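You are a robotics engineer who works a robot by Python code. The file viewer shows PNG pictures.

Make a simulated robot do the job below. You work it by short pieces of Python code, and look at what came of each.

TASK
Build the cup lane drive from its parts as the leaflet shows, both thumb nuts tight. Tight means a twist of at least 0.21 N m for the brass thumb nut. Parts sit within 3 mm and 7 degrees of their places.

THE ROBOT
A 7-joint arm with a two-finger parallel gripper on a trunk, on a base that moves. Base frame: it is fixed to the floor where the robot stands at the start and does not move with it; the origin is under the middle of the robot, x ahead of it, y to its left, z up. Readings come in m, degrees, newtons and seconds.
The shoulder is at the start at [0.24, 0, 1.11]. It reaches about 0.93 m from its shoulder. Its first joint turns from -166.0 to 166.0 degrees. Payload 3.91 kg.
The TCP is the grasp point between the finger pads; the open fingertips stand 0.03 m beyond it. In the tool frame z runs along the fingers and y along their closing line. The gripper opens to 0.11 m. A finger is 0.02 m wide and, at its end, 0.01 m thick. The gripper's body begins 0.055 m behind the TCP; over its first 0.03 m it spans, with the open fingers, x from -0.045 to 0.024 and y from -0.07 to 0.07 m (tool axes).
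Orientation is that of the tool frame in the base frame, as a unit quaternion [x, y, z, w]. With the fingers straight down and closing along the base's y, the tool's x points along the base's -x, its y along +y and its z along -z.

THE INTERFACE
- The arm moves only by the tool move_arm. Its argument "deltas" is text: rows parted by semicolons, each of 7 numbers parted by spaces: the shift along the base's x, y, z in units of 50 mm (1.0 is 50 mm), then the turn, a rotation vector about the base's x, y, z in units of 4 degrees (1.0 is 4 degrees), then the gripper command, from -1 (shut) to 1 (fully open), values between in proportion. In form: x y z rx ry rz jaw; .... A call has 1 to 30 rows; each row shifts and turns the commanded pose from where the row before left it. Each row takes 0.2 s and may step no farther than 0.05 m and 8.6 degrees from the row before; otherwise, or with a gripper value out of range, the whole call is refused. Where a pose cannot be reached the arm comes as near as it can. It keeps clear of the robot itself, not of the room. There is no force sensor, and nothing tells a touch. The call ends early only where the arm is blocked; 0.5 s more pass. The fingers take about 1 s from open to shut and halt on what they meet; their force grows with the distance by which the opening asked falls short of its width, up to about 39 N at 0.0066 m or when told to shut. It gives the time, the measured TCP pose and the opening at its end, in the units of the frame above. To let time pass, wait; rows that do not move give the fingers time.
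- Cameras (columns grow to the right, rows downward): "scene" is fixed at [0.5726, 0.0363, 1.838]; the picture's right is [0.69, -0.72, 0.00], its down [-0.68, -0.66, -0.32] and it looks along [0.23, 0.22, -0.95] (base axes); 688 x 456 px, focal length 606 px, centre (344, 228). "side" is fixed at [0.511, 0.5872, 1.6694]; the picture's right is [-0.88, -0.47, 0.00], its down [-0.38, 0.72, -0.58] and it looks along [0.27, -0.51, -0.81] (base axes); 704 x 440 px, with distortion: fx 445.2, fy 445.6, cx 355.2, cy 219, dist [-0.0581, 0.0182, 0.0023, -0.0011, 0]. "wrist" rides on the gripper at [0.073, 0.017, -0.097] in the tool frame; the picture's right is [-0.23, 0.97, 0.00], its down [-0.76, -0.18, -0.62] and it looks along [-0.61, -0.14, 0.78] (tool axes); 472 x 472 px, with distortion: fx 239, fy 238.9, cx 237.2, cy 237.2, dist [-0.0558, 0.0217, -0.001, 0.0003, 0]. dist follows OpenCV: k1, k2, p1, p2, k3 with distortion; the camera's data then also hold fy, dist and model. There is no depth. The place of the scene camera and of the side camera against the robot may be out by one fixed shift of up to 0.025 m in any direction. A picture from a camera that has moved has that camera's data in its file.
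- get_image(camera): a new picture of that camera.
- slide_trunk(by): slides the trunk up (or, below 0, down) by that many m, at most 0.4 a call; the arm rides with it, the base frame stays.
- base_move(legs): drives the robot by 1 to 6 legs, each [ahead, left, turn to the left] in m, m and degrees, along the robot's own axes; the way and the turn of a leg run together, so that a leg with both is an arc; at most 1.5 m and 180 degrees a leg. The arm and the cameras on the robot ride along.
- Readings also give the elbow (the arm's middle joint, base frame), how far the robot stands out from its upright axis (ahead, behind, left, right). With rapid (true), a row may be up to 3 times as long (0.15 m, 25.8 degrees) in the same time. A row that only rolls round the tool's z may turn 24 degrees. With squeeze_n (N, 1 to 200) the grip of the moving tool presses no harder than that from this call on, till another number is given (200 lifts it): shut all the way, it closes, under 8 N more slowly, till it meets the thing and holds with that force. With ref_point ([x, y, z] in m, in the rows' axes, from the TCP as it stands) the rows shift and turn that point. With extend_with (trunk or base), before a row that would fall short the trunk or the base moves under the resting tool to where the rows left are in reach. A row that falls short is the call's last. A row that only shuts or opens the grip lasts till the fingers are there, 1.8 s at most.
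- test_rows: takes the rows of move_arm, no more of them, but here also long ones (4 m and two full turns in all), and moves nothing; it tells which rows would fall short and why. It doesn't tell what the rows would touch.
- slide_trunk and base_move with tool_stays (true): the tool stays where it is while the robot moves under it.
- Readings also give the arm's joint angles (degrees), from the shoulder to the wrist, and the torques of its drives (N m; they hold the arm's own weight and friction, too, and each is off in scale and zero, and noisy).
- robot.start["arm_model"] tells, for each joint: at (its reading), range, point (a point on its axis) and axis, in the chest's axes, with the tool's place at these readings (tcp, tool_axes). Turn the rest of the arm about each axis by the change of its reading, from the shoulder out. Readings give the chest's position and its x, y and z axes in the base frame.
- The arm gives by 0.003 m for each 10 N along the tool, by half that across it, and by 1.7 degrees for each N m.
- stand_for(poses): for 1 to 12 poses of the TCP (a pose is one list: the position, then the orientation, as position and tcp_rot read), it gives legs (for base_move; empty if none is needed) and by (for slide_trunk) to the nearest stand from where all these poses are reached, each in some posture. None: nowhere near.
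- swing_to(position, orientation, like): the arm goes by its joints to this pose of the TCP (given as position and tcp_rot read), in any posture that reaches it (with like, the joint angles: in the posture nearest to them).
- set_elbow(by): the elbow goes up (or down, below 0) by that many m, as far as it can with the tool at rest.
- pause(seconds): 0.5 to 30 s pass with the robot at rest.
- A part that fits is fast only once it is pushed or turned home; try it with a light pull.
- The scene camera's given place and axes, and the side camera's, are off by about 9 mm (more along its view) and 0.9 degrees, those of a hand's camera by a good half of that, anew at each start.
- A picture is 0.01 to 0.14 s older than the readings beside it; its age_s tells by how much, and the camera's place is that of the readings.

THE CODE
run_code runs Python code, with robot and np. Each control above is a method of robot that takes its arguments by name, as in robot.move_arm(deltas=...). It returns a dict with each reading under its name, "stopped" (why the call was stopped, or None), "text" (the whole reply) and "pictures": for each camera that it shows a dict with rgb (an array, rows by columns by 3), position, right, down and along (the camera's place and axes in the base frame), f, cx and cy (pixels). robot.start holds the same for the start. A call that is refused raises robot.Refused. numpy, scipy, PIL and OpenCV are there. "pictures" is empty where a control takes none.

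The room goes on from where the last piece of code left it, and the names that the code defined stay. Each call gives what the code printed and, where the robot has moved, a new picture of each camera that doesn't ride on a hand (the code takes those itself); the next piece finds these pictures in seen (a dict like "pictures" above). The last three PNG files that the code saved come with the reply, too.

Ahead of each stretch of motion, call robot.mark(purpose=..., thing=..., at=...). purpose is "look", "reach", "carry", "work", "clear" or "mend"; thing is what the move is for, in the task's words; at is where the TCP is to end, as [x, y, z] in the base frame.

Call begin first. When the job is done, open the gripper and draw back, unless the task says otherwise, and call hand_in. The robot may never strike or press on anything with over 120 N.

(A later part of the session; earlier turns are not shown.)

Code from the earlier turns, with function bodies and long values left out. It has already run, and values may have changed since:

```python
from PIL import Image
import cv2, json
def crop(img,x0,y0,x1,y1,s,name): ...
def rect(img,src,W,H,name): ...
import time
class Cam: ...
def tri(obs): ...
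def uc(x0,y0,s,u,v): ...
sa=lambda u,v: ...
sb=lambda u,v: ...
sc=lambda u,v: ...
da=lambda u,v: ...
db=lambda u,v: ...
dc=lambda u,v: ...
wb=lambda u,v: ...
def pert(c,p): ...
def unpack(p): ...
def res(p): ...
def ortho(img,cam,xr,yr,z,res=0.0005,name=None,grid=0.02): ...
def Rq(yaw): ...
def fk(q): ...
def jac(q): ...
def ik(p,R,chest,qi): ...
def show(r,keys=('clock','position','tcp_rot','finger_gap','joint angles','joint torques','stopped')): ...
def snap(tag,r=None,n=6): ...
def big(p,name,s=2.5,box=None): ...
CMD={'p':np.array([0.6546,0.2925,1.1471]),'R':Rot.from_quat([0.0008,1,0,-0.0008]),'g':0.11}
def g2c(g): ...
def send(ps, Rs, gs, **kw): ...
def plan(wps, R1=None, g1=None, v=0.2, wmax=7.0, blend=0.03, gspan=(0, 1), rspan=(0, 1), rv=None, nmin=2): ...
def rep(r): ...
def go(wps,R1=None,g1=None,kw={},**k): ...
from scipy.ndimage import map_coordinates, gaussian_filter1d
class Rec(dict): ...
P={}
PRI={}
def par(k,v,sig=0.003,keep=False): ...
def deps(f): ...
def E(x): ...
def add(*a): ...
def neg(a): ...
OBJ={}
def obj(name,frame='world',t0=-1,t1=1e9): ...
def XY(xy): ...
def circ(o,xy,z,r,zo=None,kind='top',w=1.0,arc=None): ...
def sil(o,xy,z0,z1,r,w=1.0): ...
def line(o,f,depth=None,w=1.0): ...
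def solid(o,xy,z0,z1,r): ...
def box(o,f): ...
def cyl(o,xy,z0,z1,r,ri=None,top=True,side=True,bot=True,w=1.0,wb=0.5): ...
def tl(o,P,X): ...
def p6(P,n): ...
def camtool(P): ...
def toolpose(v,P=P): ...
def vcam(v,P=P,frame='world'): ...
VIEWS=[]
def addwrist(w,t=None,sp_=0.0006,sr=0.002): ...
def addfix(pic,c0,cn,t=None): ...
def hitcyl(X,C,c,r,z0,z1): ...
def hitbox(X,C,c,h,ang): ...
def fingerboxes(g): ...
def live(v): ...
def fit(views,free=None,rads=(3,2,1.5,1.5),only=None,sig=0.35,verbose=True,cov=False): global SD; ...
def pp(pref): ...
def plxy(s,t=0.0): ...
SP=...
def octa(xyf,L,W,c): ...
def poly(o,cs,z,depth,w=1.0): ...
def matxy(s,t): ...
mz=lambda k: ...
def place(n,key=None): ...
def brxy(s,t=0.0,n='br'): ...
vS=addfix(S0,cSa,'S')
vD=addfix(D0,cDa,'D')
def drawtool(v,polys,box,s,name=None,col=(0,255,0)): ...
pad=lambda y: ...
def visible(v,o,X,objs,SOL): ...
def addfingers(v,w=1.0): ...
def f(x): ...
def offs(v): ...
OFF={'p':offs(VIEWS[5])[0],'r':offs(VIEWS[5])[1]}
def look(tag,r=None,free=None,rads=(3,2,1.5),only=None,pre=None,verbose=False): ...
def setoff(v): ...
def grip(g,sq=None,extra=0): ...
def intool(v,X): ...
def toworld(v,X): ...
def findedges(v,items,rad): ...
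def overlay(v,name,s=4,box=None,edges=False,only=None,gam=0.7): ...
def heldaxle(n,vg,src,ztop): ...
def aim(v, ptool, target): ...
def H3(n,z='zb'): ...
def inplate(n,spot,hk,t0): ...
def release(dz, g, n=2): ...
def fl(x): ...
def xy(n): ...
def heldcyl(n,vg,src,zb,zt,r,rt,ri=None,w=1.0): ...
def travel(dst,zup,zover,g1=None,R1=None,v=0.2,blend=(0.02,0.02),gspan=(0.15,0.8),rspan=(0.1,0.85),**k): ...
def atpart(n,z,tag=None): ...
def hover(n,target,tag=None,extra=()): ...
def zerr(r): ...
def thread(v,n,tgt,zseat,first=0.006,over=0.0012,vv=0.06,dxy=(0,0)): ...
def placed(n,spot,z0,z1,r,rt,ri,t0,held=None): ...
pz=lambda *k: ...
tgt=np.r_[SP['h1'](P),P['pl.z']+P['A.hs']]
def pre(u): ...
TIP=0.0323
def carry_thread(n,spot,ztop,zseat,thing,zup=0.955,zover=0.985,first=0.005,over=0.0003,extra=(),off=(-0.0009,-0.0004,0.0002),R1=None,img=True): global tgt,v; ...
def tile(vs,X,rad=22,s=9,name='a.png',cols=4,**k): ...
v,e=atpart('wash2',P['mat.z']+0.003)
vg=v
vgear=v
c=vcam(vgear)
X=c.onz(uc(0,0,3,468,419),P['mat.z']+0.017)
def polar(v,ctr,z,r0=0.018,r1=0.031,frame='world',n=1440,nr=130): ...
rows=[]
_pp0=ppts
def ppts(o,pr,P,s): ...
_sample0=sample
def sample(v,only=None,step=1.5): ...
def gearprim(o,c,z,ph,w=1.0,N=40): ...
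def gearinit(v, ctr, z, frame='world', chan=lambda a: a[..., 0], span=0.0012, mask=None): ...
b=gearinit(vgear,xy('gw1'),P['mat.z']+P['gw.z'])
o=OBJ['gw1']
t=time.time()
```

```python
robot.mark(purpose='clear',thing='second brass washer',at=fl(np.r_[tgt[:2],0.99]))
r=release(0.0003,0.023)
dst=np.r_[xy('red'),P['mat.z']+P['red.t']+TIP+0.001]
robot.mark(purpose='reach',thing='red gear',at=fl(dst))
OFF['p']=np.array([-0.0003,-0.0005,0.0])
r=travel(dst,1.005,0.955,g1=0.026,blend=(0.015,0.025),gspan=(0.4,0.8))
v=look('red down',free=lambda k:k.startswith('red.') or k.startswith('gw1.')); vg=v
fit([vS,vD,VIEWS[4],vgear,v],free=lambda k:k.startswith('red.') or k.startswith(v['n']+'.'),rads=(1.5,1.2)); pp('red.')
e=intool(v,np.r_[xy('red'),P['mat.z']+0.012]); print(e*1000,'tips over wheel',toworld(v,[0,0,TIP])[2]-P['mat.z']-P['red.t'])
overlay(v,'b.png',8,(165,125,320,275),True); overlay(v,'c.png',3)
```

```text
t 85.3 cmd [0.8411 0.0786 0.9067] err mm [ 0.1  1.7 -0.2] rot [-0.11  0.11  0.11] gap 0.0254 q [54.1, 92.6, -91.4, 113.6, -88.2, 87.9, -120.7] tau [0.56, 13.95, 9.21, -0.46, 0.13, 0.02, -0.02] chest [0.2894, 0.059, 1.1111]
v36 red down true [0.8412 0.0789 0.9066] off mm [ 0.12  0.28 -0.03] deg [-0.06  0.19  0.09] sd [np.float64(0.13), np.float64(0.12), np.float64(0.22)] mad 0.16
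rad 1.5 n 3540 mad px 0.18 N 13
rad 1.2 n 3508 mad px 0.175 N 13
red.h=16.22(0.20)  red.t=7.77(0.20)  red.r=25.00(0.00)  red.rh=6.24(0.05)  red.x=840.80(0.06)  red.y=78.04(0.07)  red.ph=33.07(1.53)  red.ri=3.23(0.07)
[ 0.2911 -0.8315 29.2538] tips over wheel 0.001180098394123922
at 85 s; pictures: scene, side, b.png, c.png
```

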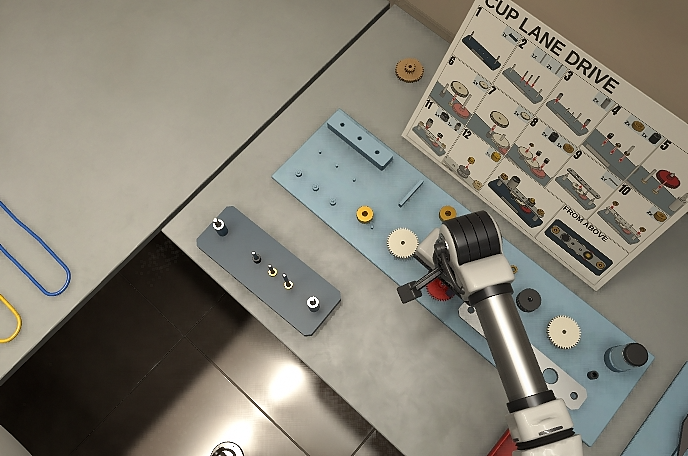

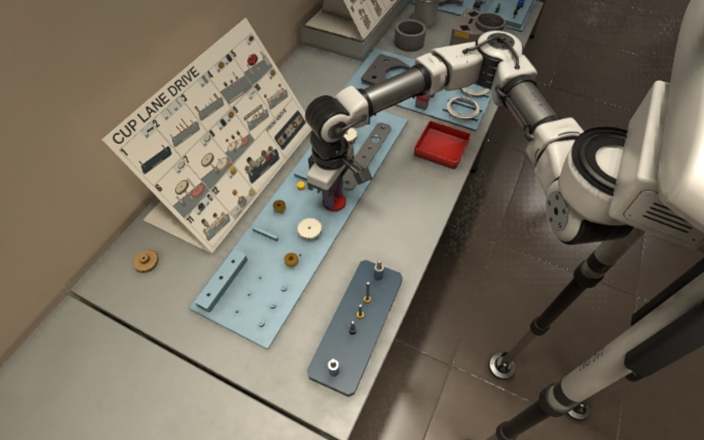

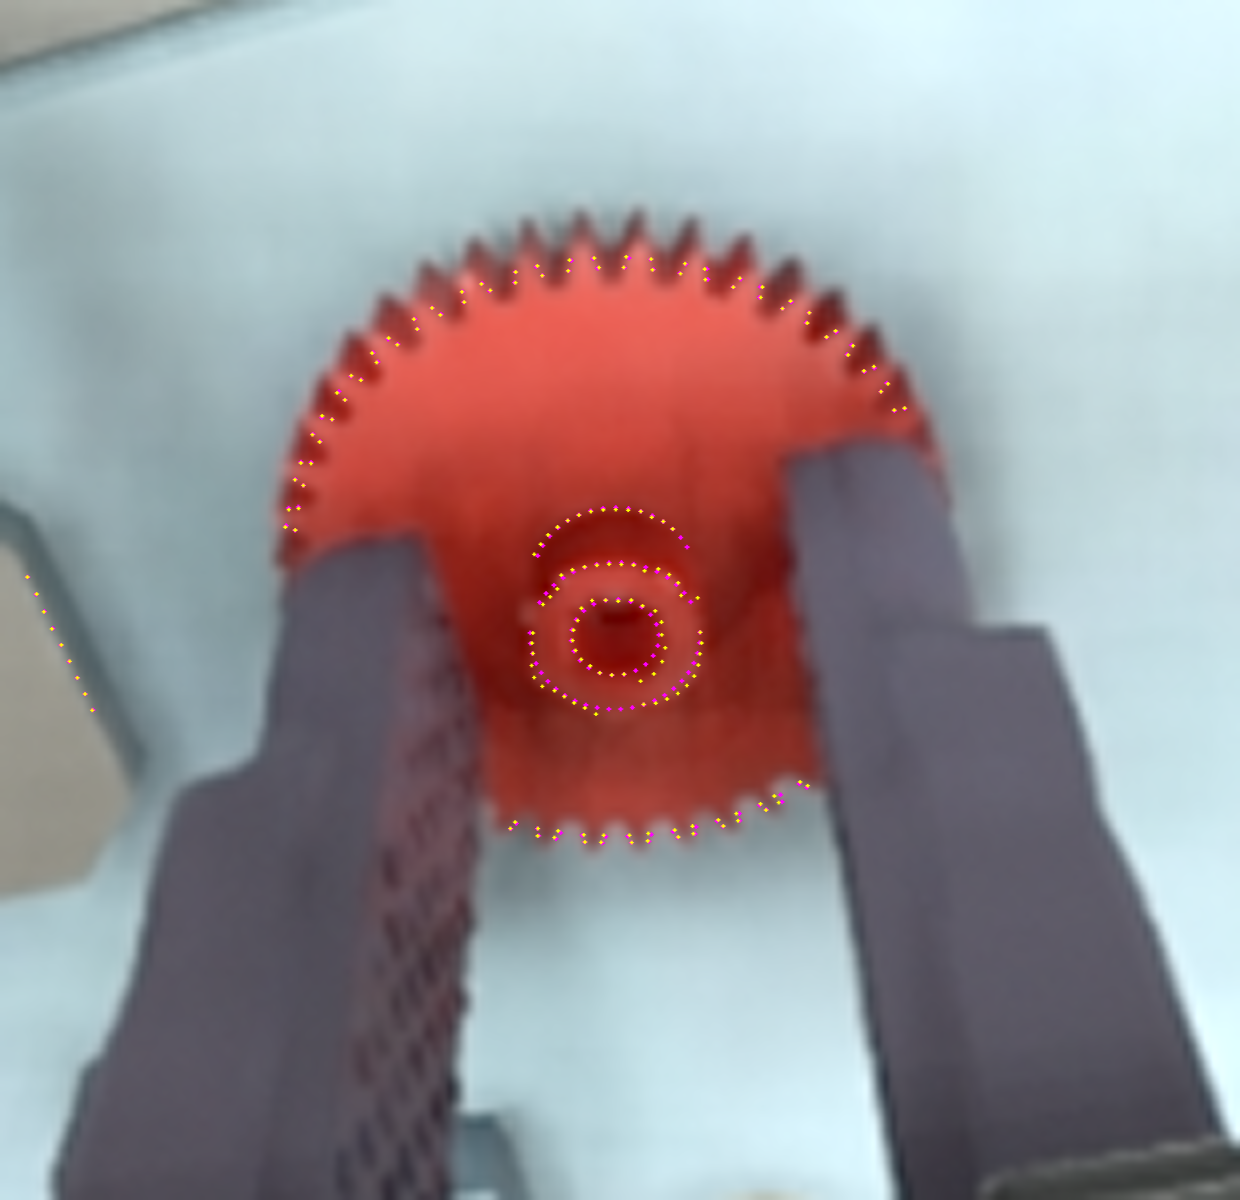

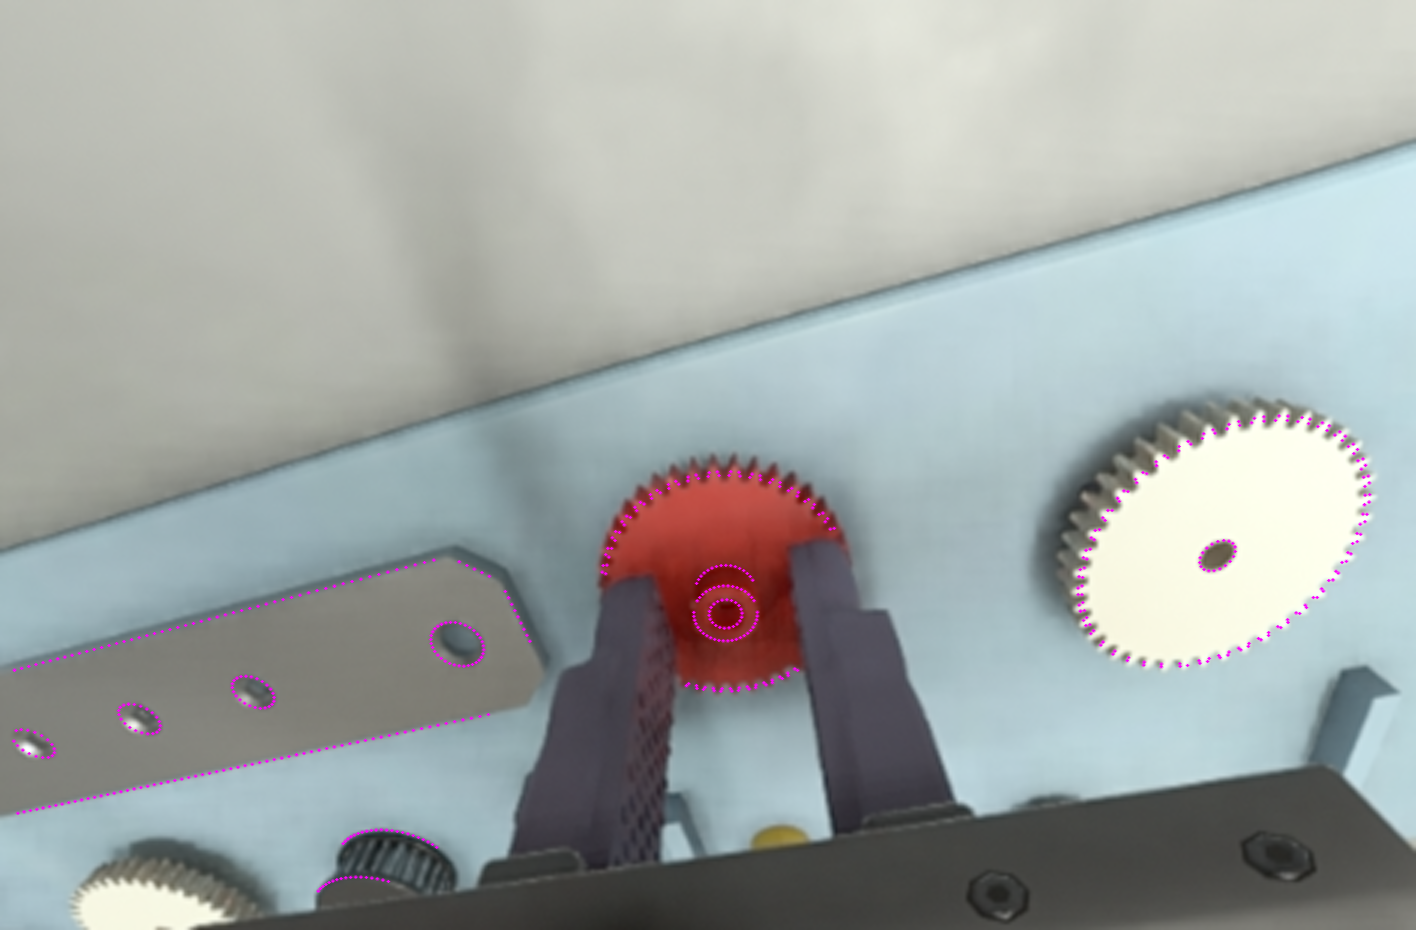

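```python
_tl0=tl
def tl(o,P,X):
    if o.get('rot') is not None:
        w,c=o['rot'](P); return X+np.cross(w,X-c)
    return _tl0(o,P,X)
def heldgear(n,vg,src,ztop,zbot,hub=None):
    c=xy(src); bot=intool(vg,np.r_[c,zbot]); top=intool(vg,np.r_[c,ztop])
    ph=P[src+'.ph']; tt=intool(vg,np.r_[c+0.025*np.array([np.cos(ph),np.sin(ph)]),ztop])-top
    o=obj(n,'tool',vg['t']+0.5); par(n+'.x',bot[0],0.001); par(n+'.y',-0.0002,0.0006); par(n+'.zb',bot[2],0.0001); par(n+'.ph',np.arctan2(tt[1],tt[0]),0.03)
    ax_=(bot-top)/np.linalg.norm(bot-top); par(n+'.rx',-ax_[1],0.005); par(n+'.ry',ax_[0],0.005)
    o['rot']=lambda P,n=n:(np.array([P[n+'.rx'],P[n+'.ry'],0]),np.array([P[n+'.x'],P[n+'.y'],P[n+'.zb']]))
    zt=add(n+'.zb',top[2]-bot[2]); gearprim(o,n,zt,n+'.ph')
    if hub is None:
        circ(o,n,zt,'gw.ri',None,'hole'); solid(o,n,zt,add(zt,0.008),0.0263); solid(o,n,zt,n+'.zb',0.010)
    else:
        zh=add(n+'.zb',-hub); circ(o,n,zh,'red.ri',None,'hole',0.5); circ(o,n,zt,'red.rh',zh,'bot',0.5); solid(o,n,zt,n+'.zb',0.0263); solid(o,n,zh,n+'.zb','red.rh')
    OBJ[src]['t1']=vg['t']; return o
def gearlock(n,u,chan=lambda a:a[...,0]):
    zt=OBJ[n]['solids'][0]['z0'](P)
    b=gearinit(u,xy(n),zt,'tool',chan,span=0.0008); d=(b[3]-P[n+'.ph']+np.pi/40)%(np.pi/20)-np.pi/40
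    print('lock',np.round(b,4),'dph deg',np.degrees(d)); P[n+'.x'],P[n+'.y']=b[1:3]; P[n+'.ph']+=d; PRI[n+'.ph']=(P[n+'.ph'],0.03)
p=CMD['p']+[0,-0.0006,0]
r=send([p,p],[CMD['R']]*2,[CMD['g'],0.0]); rep(r)
heldgear('Hr',vg,'red',P['mat.z']+P['red.t'],P['mat.z'],hub=P['red.h'])
tgt=np.r_[SP['h3'](P),P['pl.z']+P['A.hl']]
dst=tgt+[0,0,0.004]-CMD['R'].as_matrix()@H3('Hr')
robot.mark(purpose='carry',thing='red gear',at=fl(dst-[0,0,0.004+P['A.hl']-0.005]))
OFF['p']=np.array([-0.0006,0.0,0.0002])
r=travel(dst,0.985,dst[2]+0.025,blend=(0.03,0.014))
v=look('red hover',pre=lambda u:gearlock('Hr',u),free=lambda k:k.startswith('Hr.'),rads=(2,1.5,1.2)); pp('Hr.')
print('bottom - target mm',np.round((toworld(v,H3('Hr'))-tgt)*1000,2))
overlay(v,'b.png',8,(165,125,320,275),True); overlay(v,'c.png',3)
```

```text
t 86.2 cmd [0.8411 0.078  0.9067] err mm [-0.2 -0.9  0.4] rot [-0.11  0.11  0.11] gap 0.0116 q [54.3, 92.6, -91.4, 113.6, -88.1, 87.9, -120.9] tau [0.29, 13.53, 9.01, -0.76, 0.07, -0.01, -0.03] chest [0.2895, 0.059, 1.1111]
t 88.9 cmd [0.6686 0.2576 0.9926] err mm [-1.   0.2 -2.1] rot [-0.11  0.11 -0.  ] gap 0.0116 q [33.3, 104.5, -80.5, 132.7, -72.9, 87.0, -80.0] tau [0.9, 10.65, 7.95, -2.47, -0.02, -0.12, -0.06] chest [0.2895, 0.059, 1.1111]
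lock [ 7.5295  0.0007 -0.001   0.0013] dph deg 1.8853266696396072
v37 red hover true [0.668  0.2573 0.9923] off mm [-0.62 -0.22 -0.27] deg [-0.09  0.17  0.01] sd [np.float64(0.1), np.float64(0.1), np.float64(0.09)] mad 0.15
Hr.x=0.23(0.10)  Hr.y=-0.24(0.10)  Hr.zb=41.25(0.10)  Hr.ph=3111.12(3.14)  Hr.rx=-1.18(4.48)  Hr.ry=-2.63(4.67)
bottom - target mm [-0.12 -0.32  3.53]
at 89 s; pictures: scene, side, b.png, c.png
```

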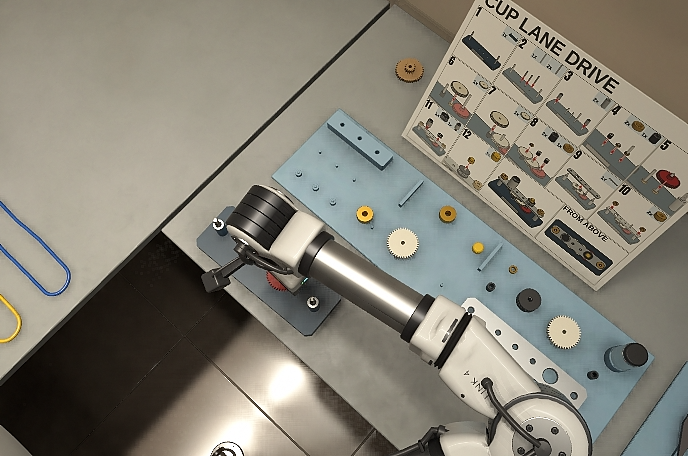

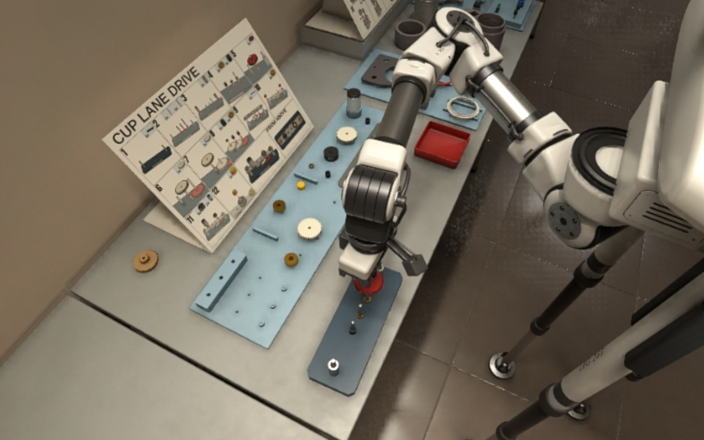

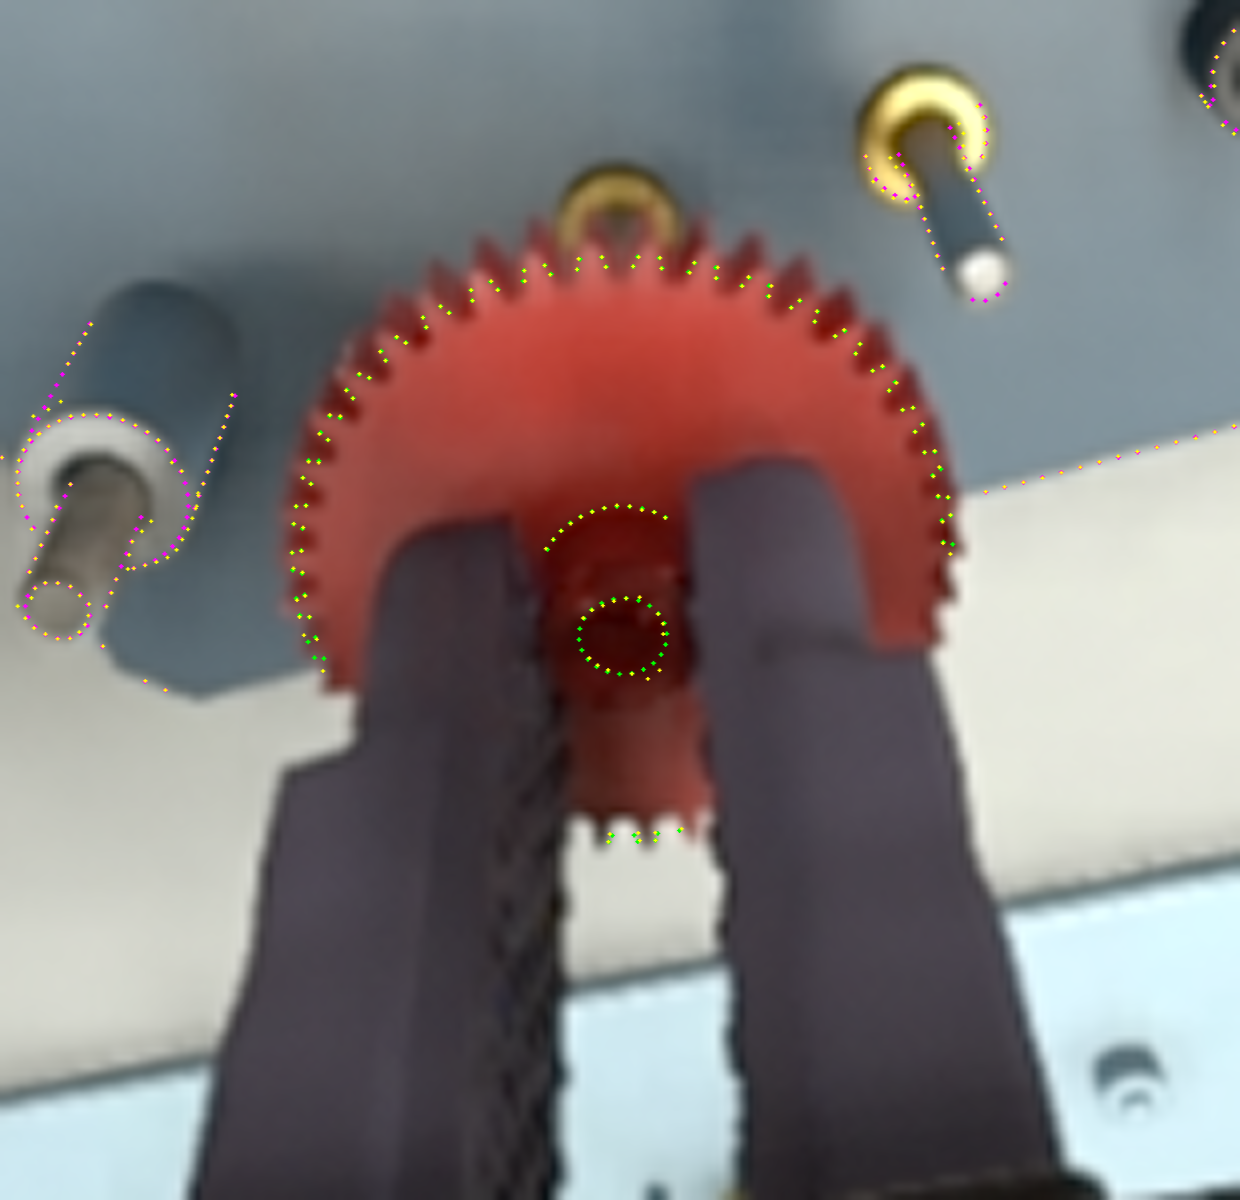

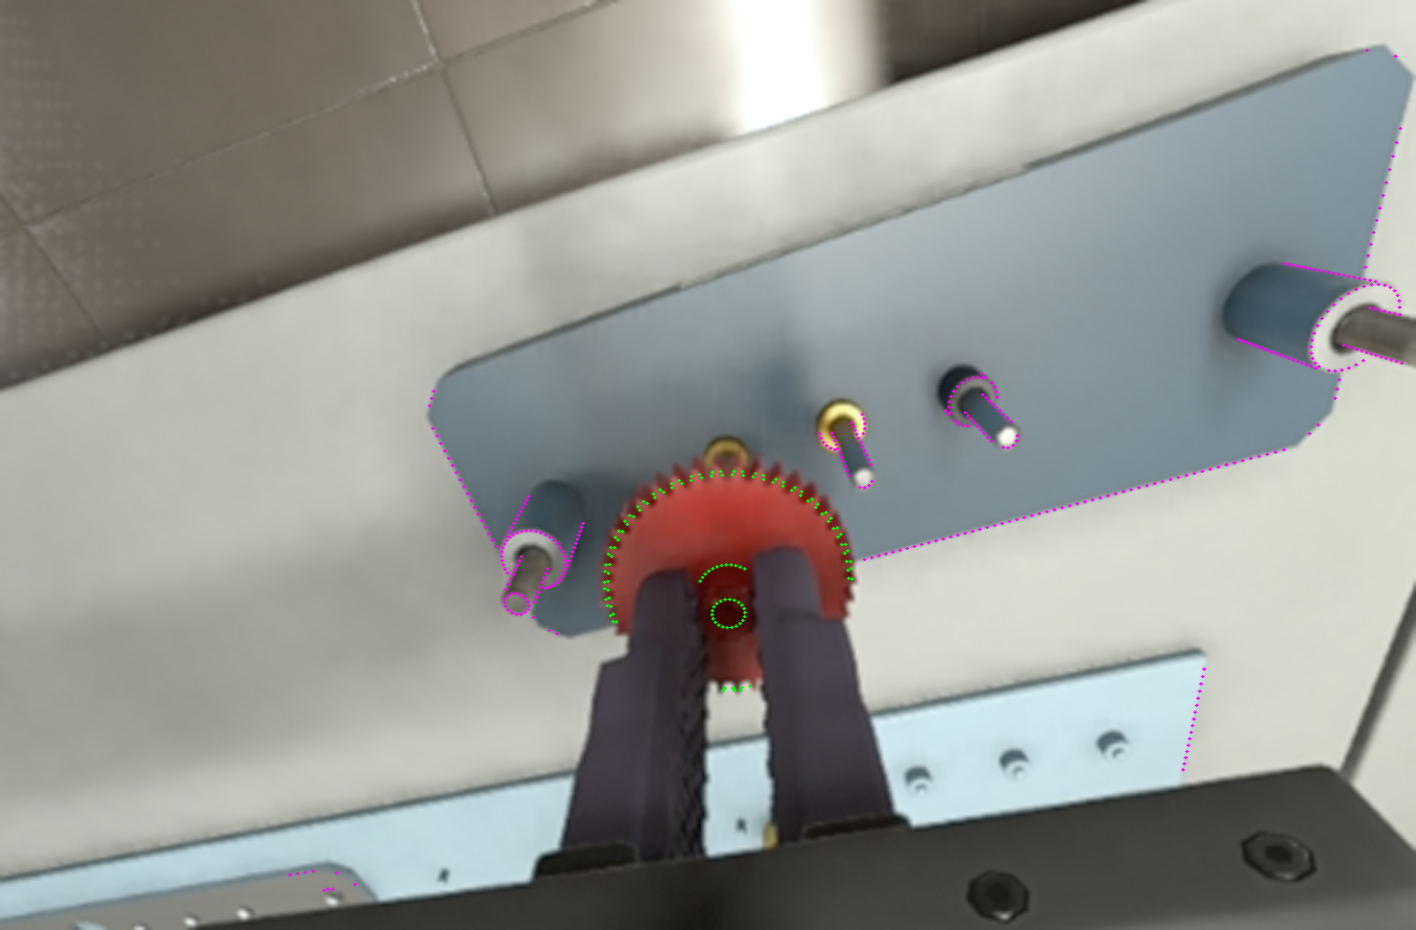

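```python
def axtop(n,spot,hk): return np.r_[SP[spot](P)+np.array([P[n+'.tx'],P[n+'.ty']])*(P[hk]+0.005)*0.7,P['pl.z']+P[hk]]
tgt=axtop('A3','h3','A.hl')
a=aim(v,H3('Hr'),tgt)
r=go([a+[0,0,0.0015],a-[0,0,0.006]],v=0.025,blend=0.001)
if zerr(r)<0.0022:
    r=go([a-[0,0,0.02]],v=0.04)
    if zerr(r)<0.0025:
        r=go([a-[0.0001,0,P['A.hl']-P['wash.h']+0.001]],v=0.06)
v=look('red seated',free=lambda k:k.startswith('Hr.')); pp('Hr.'); print('bottom - plate mm',np.round((toworld(v,H3('Hr'))-np.r_[SP['h3'](P),P['pl.z']])*1000,2))
overlay(v,'c.png',3)
```

```text
t 89.8 cmd [0.6689 0.2579 0.983 ] err mm [ 0.3 -0.4  0.3] rot [ 0.    0.11 -0.11] gap 0.0116 q [33.2, 103.9, -81.9, 133.1, -74.3, 86.3, -79.7] tau [0.42, 10.71, 7.67, -2.23, -0.01, -0.07, -0.02] chest [0.2895, 0.059, 1.1111]
t 90.7 cmd [0.6689 0.2579 0.969 ] err mm [ 0.  -0.3 -0.5] rot [-0.11  0.11 -0.11] gap 0.0116 q [33.0, 103.1, -84.0, 133.5, -76.3, 85.3, -79.4] tau [0.25, 10.83, 7.77, -1.99, -0.01, -0.11, -0.01] chest [0.2896, 0.059, 1.1111]
t 92.2 cmd [0.6688 0.2579 0.923 ] err mm [ 0.  -1.9  0.4] rot [ 0.  0. -0.] gap 0.0116 q [32.0, 100.4, -91.0, 134.5, -83.2, 82.0, -78.1] tau [-0.04, 10.61, 6.46, -1.12, 0.1, -0.2, 0.0] chest [0.2893, 0.0588, 1.1112]
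v38 red seated true [0.6685 0.2573 0.924 ] off mm [-0.29 -0.62  0.97] deg [-0.14  0.15 -0.01] sd [np.float64(0.04), np.float64(0.03), np.float64(0.06)] mad 0.21
Hr.x=0.23(0.10)  Hr.y=-0.23(0.12)  Hr.zb=41.24(0.10)  Hr.ph=3110.67(3.63)  Hr.rx=-1.13(4.61)  Hr.ry=-3.54(4.72)
bottom - plate mm [ 0.41 -0.4   5.12]
at 92 s; pictures: scene, side, c.png
```

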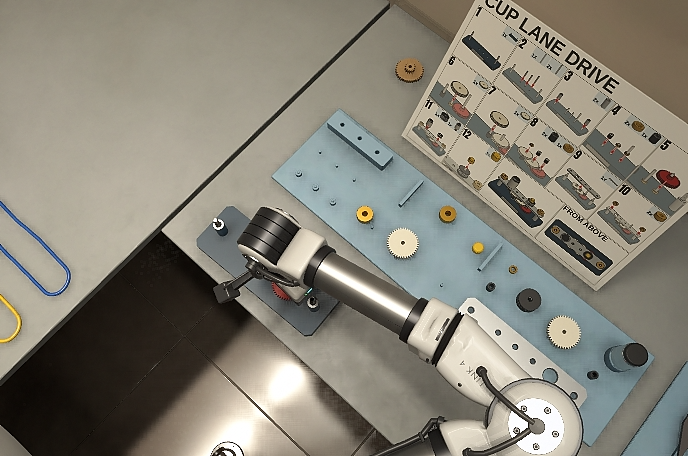

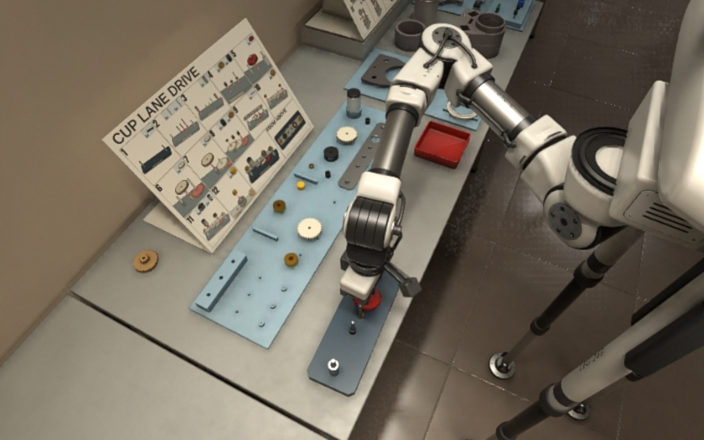

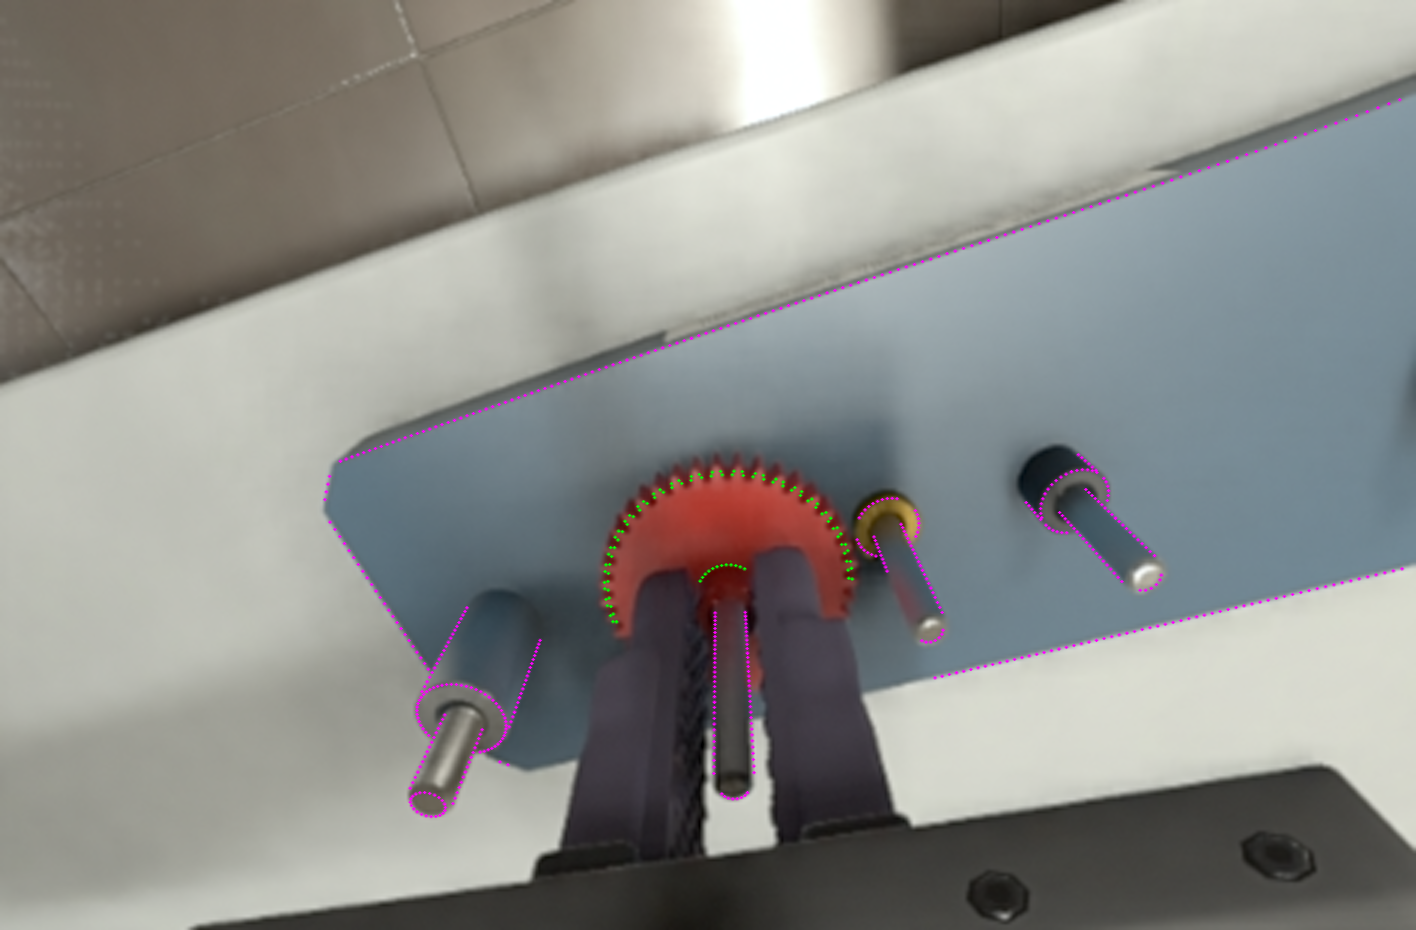

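```python
def placedgear(n,spot,z0,t,h,held,u,hub=False):
    c=SP[spot](P); par(n+'.x',c[0],0.0003); par(n+'.y',c[1],0.0003); o=obj(n,'world',u['t']+0.5); OBJ[held]['t1']=u['t']
    ph=P[held+'.ph']; d=toolpose(u)[1]@np.array([np.cos(ph),np.sin(ph),0]); par(n+'.ph',np.arctan2(d[1],d[0]),0.05); par(n+'.z',z0+t,0.001)
    gearprim(o,n,pz(n+'.z'),n+'.ph',0.7); solid(o,n,pz(n+'.z',-0.008),pz(n+'.z'),0.0263)
    solid(o,n,pz(z0),pz(z0+h),0.0063 if hub else 0.01); return o
placedgear('Pr','h3',0.0051,P['red.t'],P['red.h'],'Hr',v,True)
YAW=-90+np.degrees(P['pl.a'])
robot.mark(purpose='clear',thing='red gear',at=fl(np.r_[tgt[:2],0.99]))
r=release(0.0008,0.023)
dst=np.r_[xy('gw1'),P['mat.z']+0.006+TIP]
robot.mark(purpose='reach',thing='first white gear',at=fl(dst))
OFF['p']=np.array([-0.0003,-0.0004,0.0])
r=travel(dst+[0,0,0.017],1.005,0.975,g1=0.068,R1=Rq(YAW),blend=(0.015,0.025),gspan=(0.27,0.75),rspan=(0.22,0.85))
v=look('gw1 over',rads=(4,3,2,1.5,1.2))
e=intool(v,np.r_[xy('gw1'),P['mat.z']+P['gw.z']]); print(e*1000)
overlay(v,'c.png',3)
```

```text
t 98.7 cmd [0.8478 0.1708 0.9207] err mm [ 0.9 -0.3 -1.1] rot [-0.1  0.4  0.1] gap 0.0679 q [40.4, 104.0, -97.8, 109.4, -78.9, 78.4, -27.6] tau [0.79, 13.79, 8.82, -1.7, -0.02, -0.13, -0.02] chest [0.2895, 0.059, 1.1111]
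v39 gw1 over true [0.8495 0.1702 0.9202] off mm [ 1.61 -0.62 -0.48] deg [ 0.03  0.39 -0.01] sd [np.float64(0.04), np.float64(0.07), np.float64(0.05)] mad 0.35
[ 0.3298 -1.6307 37.8734]
at 99 s; pictures: scene, side, c.png
```

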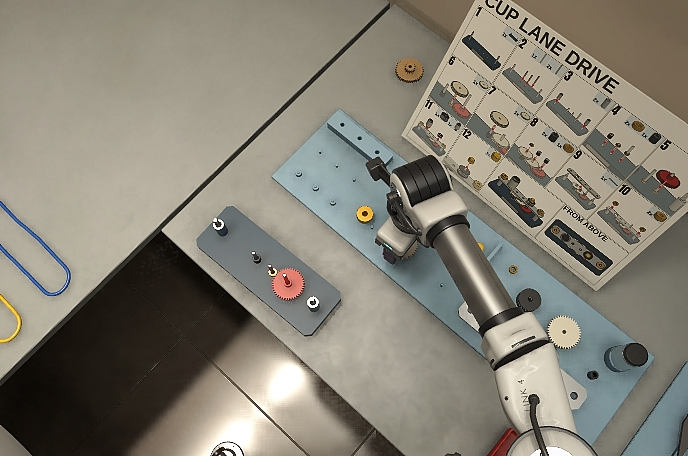

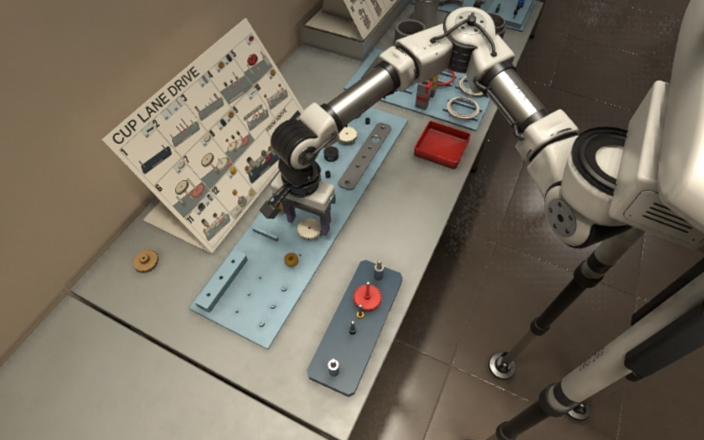

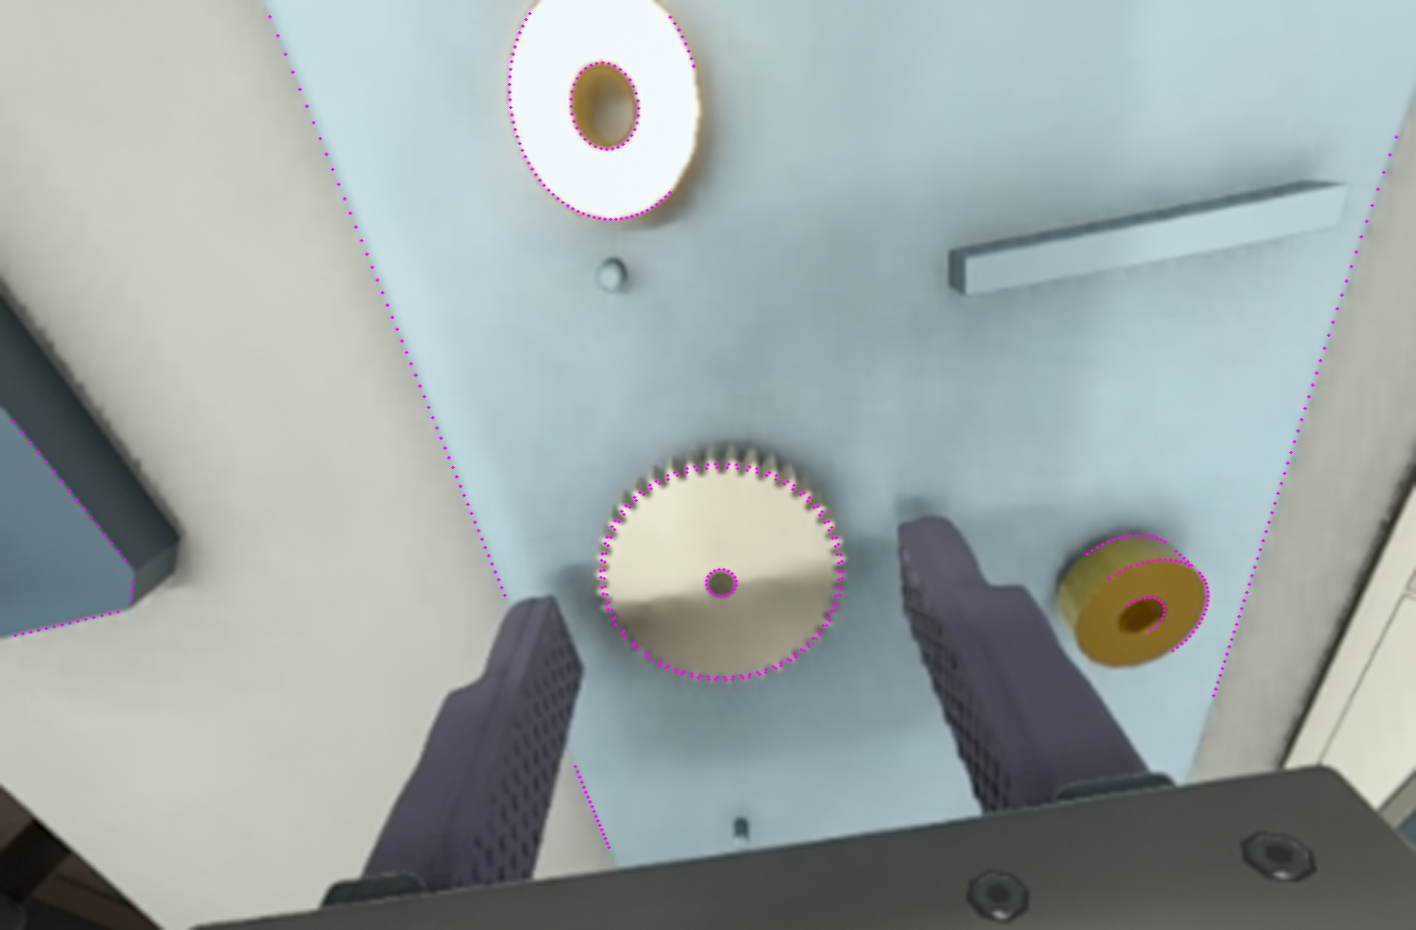

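```python
fit(VIEWS,rads=(1.5,1.2)); pp('he. pl. mat. gw A')
print(offs(v))
a=aim(v,np.array([0,-0.0002,TIP]),np.r_[xy('gw1'),P['mat.z']+0.006])
setoff(v)
r=go([a+[0,0,0.009],a],v=0.06)
v=look('gw1 down',free=lambda k:k.startswith('gw1.'),rads=(2,1.5,1.2)); vg=v
e=intool(v,np.r_[xy('gw1'),P['mat.z']+P['gw.z']]); print(e*1000)
assert abs(e[1])<0.001
r=grip(0.0)
heldgear('Hg1',vg,'gw1',P['mat.z']+P['gw.z'],P['mat.z'])
v=look('gw1 gripped',pre=lambda u:gearlock('Hg1',u),free=lambda k:k.startswith('Hg1.'),rads=(2,1.5,1.2)); pp('Hg1.')
overlay(v,'b.png',8,(150,125,335,275),True)
```

```text
rad 1.5 n 21734 mad px 0.186 N 422
rad 1.2 n 21436 mad px 0.182 N 422
he.x=-1.21(0.09)  he.rx=7.72(0.39)  he.y=-3.50(0.08)  he.ry=-2.68(0.62)  he.z=1.38(0.21)  he.rz=-4.41(0.54)  he.f=-0.67(0.53)  he.cx=222.56(111.94)  he.cy=61.34(184.31)  pl.x=664.22(0.10)  pl.y=303.07(0.09)  pl.a=76.00(0.57)  pl.z=877.69(0.24)  pl.L=124.91(0.09)  pl.W=44.94(0.04)  pl.c=8.01(0.03)  pl.s=99.95(0.07)  pl.h2=-12.06(0.03)  pl.d=33.74(0.03)  pl.rh=3.90(0.02)  pl.rs=3.78(0.01)  pl.hs=58.50(0.07)  mat.x=884.73(0.20)  mat.y=89.79(0.28)  mat.a=32.98(0.59)  mat.z=865.40(0.25)  mat.L=333.10(0.30)  mat.W=88.32(0.08)  gw.z=17.00(0.12)  gw.r=25.50(0.00)  gw.ri=3.10(0.03)  gw1.x=847.34(0.16)  gw1.y=170.46(0.16)  gw2.x=912.21(0.43)  gw2.y=-110.56(0.50)  pl.rst=2.95(0.02)  A.hs=43.61(0.16)  A.hl=69.89(0.17)  A1.tx=2.82(1.20)  A1.ty=1.76(1.15)  A2.tx=4.02(1.24)  A2.ty=-1.25(0.94)  A3.tx=3.27(0.93)  A3.ty=-0.27(0.78)  gw1.ph=-67.23(0.99)
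(array([ 0.0014, -0.0005, -0.0005]), array([0.0003, 0.0068, 0.0002]))
t 99.5 cmd [0.8463 0.171  0.9042] err mm [ 0.9 -1.2 -0.3] rot [-0.1  0.4  0.1] gap 0.0679 q [40.0, 102.8, -99.5, 109.6, -80.6, 77.2, -27.0] tau [0.27, 13.89, 8.82, -1.64, -0.02, -0.07, -0.03] chest [0.2895, 0.059, 1.1111]
v40 gw1 down true [0.8485 0.171  0.9036] off mm [ 2.16 -0.03 -0.54] deg [ 0.04  0.38 -0.01] sd [np.float64(0.04), np.float64(0.04), np.float64(0.05)] mad 0.23
[-0.5205 -1.1603 21.2422]
Traceback (most recent call last):
  File "code44", line 9, in <module>
    assert abs(e[1])<0.001
           ^^^^^^^^^^^^^^^
AssertionError
at 100 s; pictures: scene, side
```

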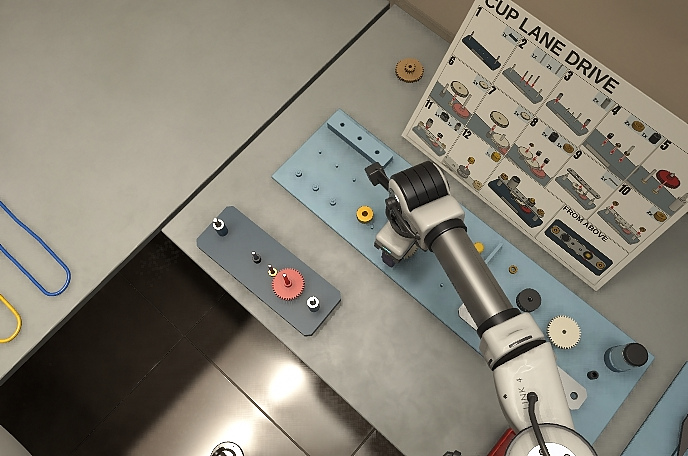

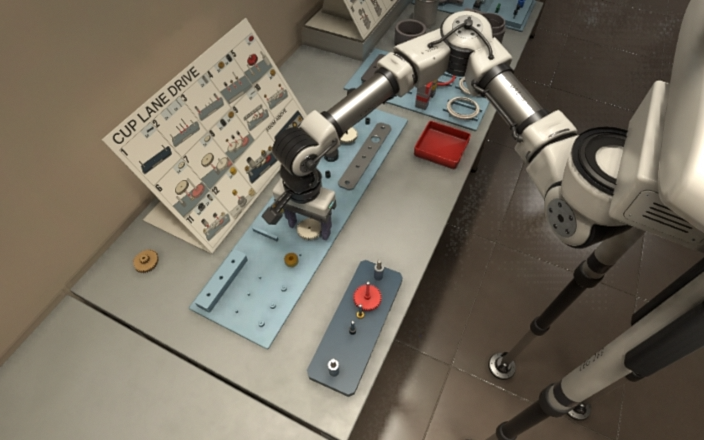

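```python
def gripc(v,e,sq=None,dz=0.0,g=0.0,gain=1.0):
    # centre the fingers on the part while they shut
    d=toolpose(v)[1]@np.array([0,(e[1]+0.0002)*gain,0]); d[2]=dz
    kw={} if sq is None else {'squeeze_n':sq}
    if np.linalg.norm(d)<0.0004: return grip(g,sq)
    p=CMD['p']+d; r=send([p,p],[CMD['R']]*2,[CMD['g'],g],**kw); rep(r); return r
r=gripc(v,e)
heldgear('Hg1',vg,'gw1',P['mat.z']+P['gw.z'],P['mat.z'])
v=look('gw1 gripped',pre=lambda u:gearlock('Hg1',u),free=lambda k:k.startswith('Hg1.'),rads=(2,1.5,1.2)); pp('Hg1.')
overlay(v,'b.png',8,(150,125,335,275),True)
```

```text
t 101.0 cmd [0.8454 0.1709 0.9042] err mm [ 1.2 -0.9 -1. ] rot [-0.01  0.32  0.1 ] gap 0.0469 q [40.1, 102.9, -99.4, 109.9, -80.6, 77.1, -26.8] tau [0.34, 14.02, 8.84, -1.76, 0.04, -0.03, -0.05] chest [0.2895, 0.059, 1.1111]
lock [14.3359 -0.0008 -0.0003 -0.0192] dph deg -0.3544292960474648
v41 gw1 gripped true [0.8471 0.1709 0.9036] off mm [ 1.72 -0.05 -0.56] deg [ 0.12  0.37 -0.04] sd [np.float64(0.04), np.float64(0.05), np.float64(0.05)] mad 0.22
Hg1.x=-0.81(0.11)  Hg1.y=-0.17(0.09)  Hg1.zb=38.24(0.10)  Hg1.ph=1706.88(2.15)  Hg1.rx=-6.83(4.46)  Hg1.ry=-0.34(3.98)
at 101 s; pictures: scene, side, b.png
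```

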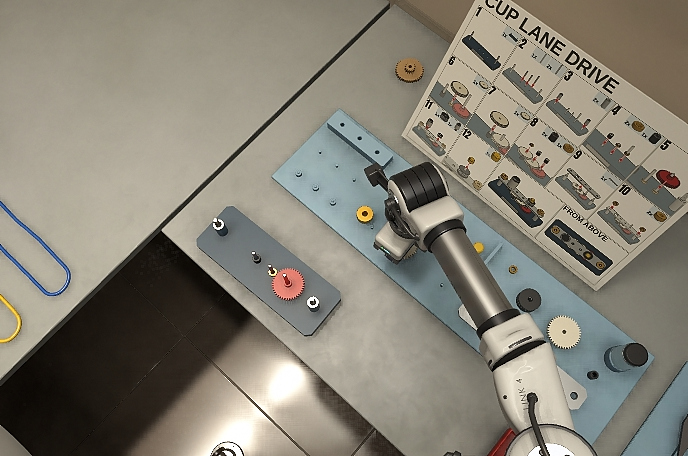

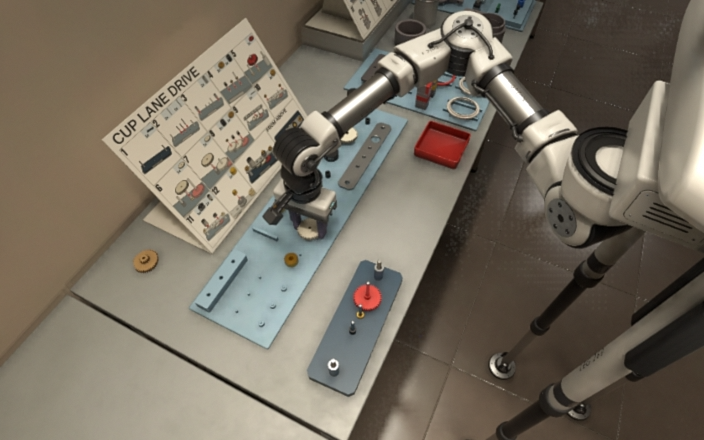

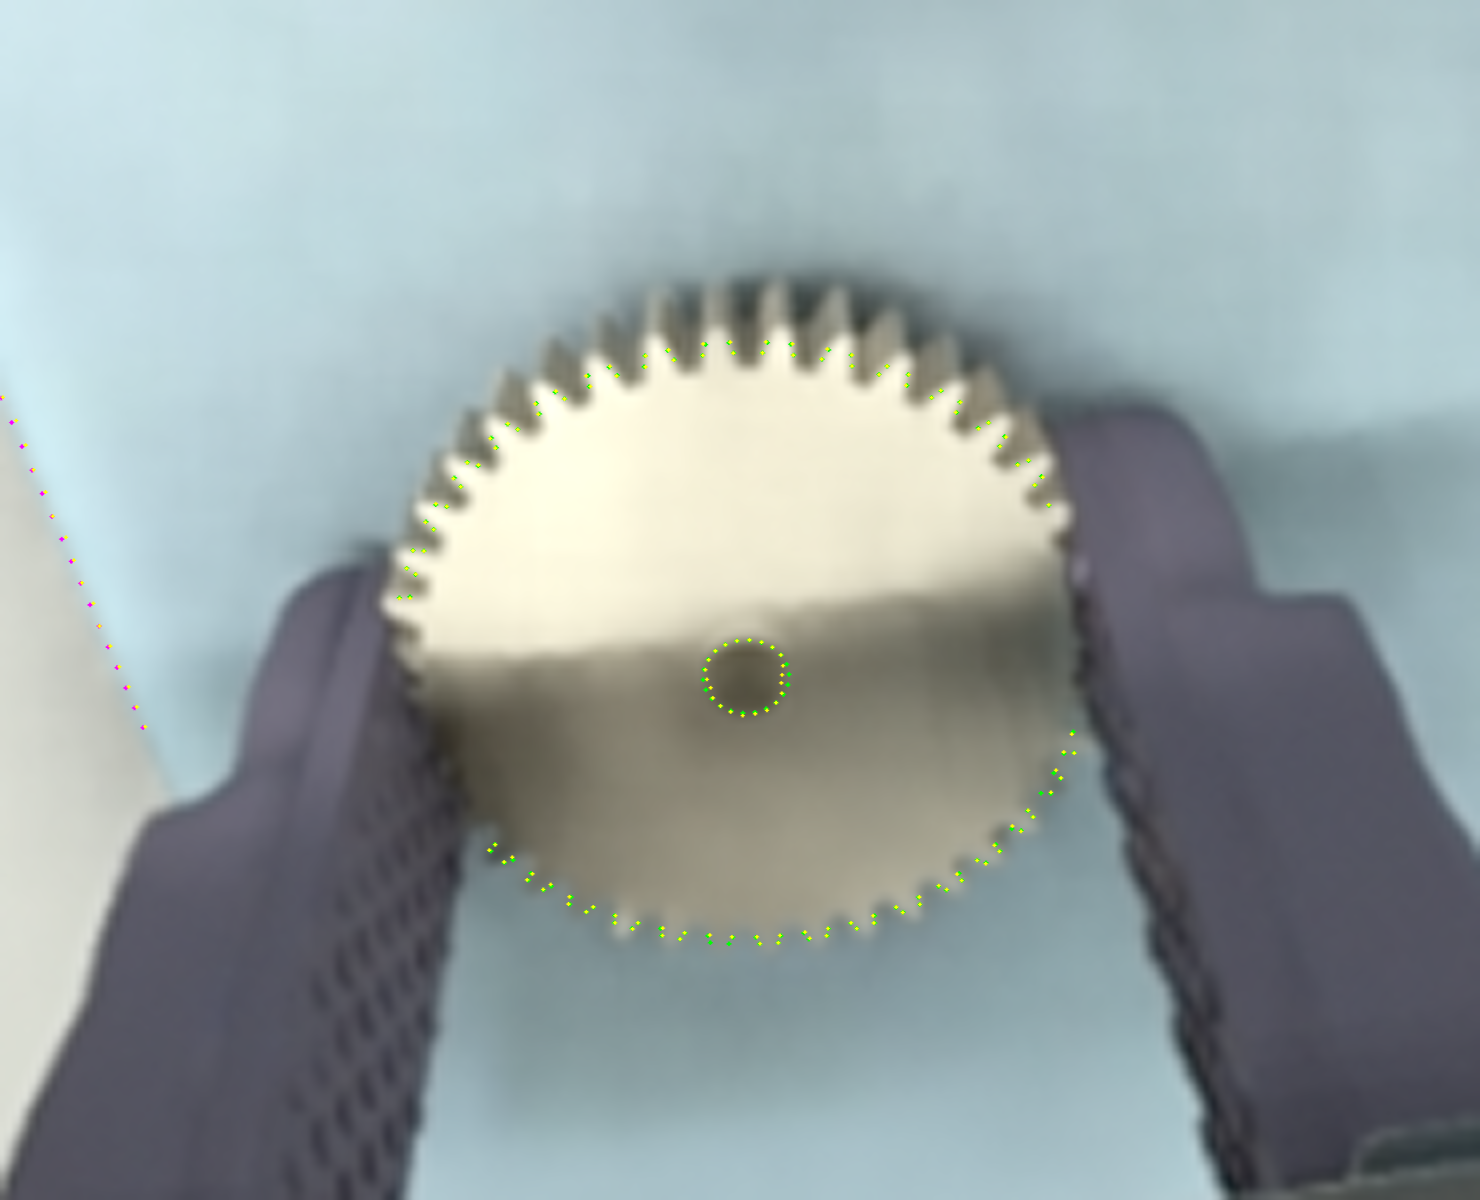

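```python
tgt=axtop('A2','h2','A.hs')
dst=tgt+[0,0,0.004]-CMD['R'].as_matrix()@H3('Hg1')
robot.mark(purpose='carry',thing='first white gear',at=fl(dst-[0,0,0.004+P['A.hs']-0.005]))
OFF['p']=np.array([0.0008,0.0,0.0])
r=travel(dst,0.995,1.018,blend=(0.035,0.014),v=0.17)
v=look('g1 hover',free=lambda k:k.startswith('Hg1.') or k in('Pr.ph',),rads=(3,2,1.5,1.2)); pp('Hg1. Pr.')
print('bottom - target mm',np.round((toworld(v,H3('Hg1'))-tgt)*1000,2))
overlay(v,'b.png',8,(150,125,335,275),True); overlay(v,'c.png',3)
```

```text
t 104.2 cmd [0.6646 0.2918 0.9635] err mm [ 1.4 -1.1 -1.1] rot [-0.08  0.08  0.1 ] gap 0.0469 q [26.6, 106.5, -87.3, 130.3, -75.5, 81.4, 8.6] tau [-0.09, 11.55, 8.07, -2.09, 0.07, -0.11, -0.02] chest [0.289, 0.0588, 1.1081]
v42 g1 hover true [0.6668 0.2926 0.9629] off mm [ 2.21  0.75 -0.62] deg [-0.01  0.12 -0.02] sd [np.float64(0.07), np.float64(0.14), np.float64(0.11)] mad 0.18
Pr.x=667.73(0.00)  Pr.y=257.37(0.00)  Pr.ph=30.76(0.00)  Pr.z=12.87(0.00)  Hg1.x=-0.81(0.11)  Hg1.y=-0.17(0.09)  Hg1.zb=38.24(0.10)  Hg1.ph=1706.12(2.08)  Hg1.rx=-6.19(4.38)  Hg1.ry=-0.70(3.92)
bottom - target mm [1.33 0.75 3.38]
at 104 s; pictures: scene, side, b.png, c.png
```

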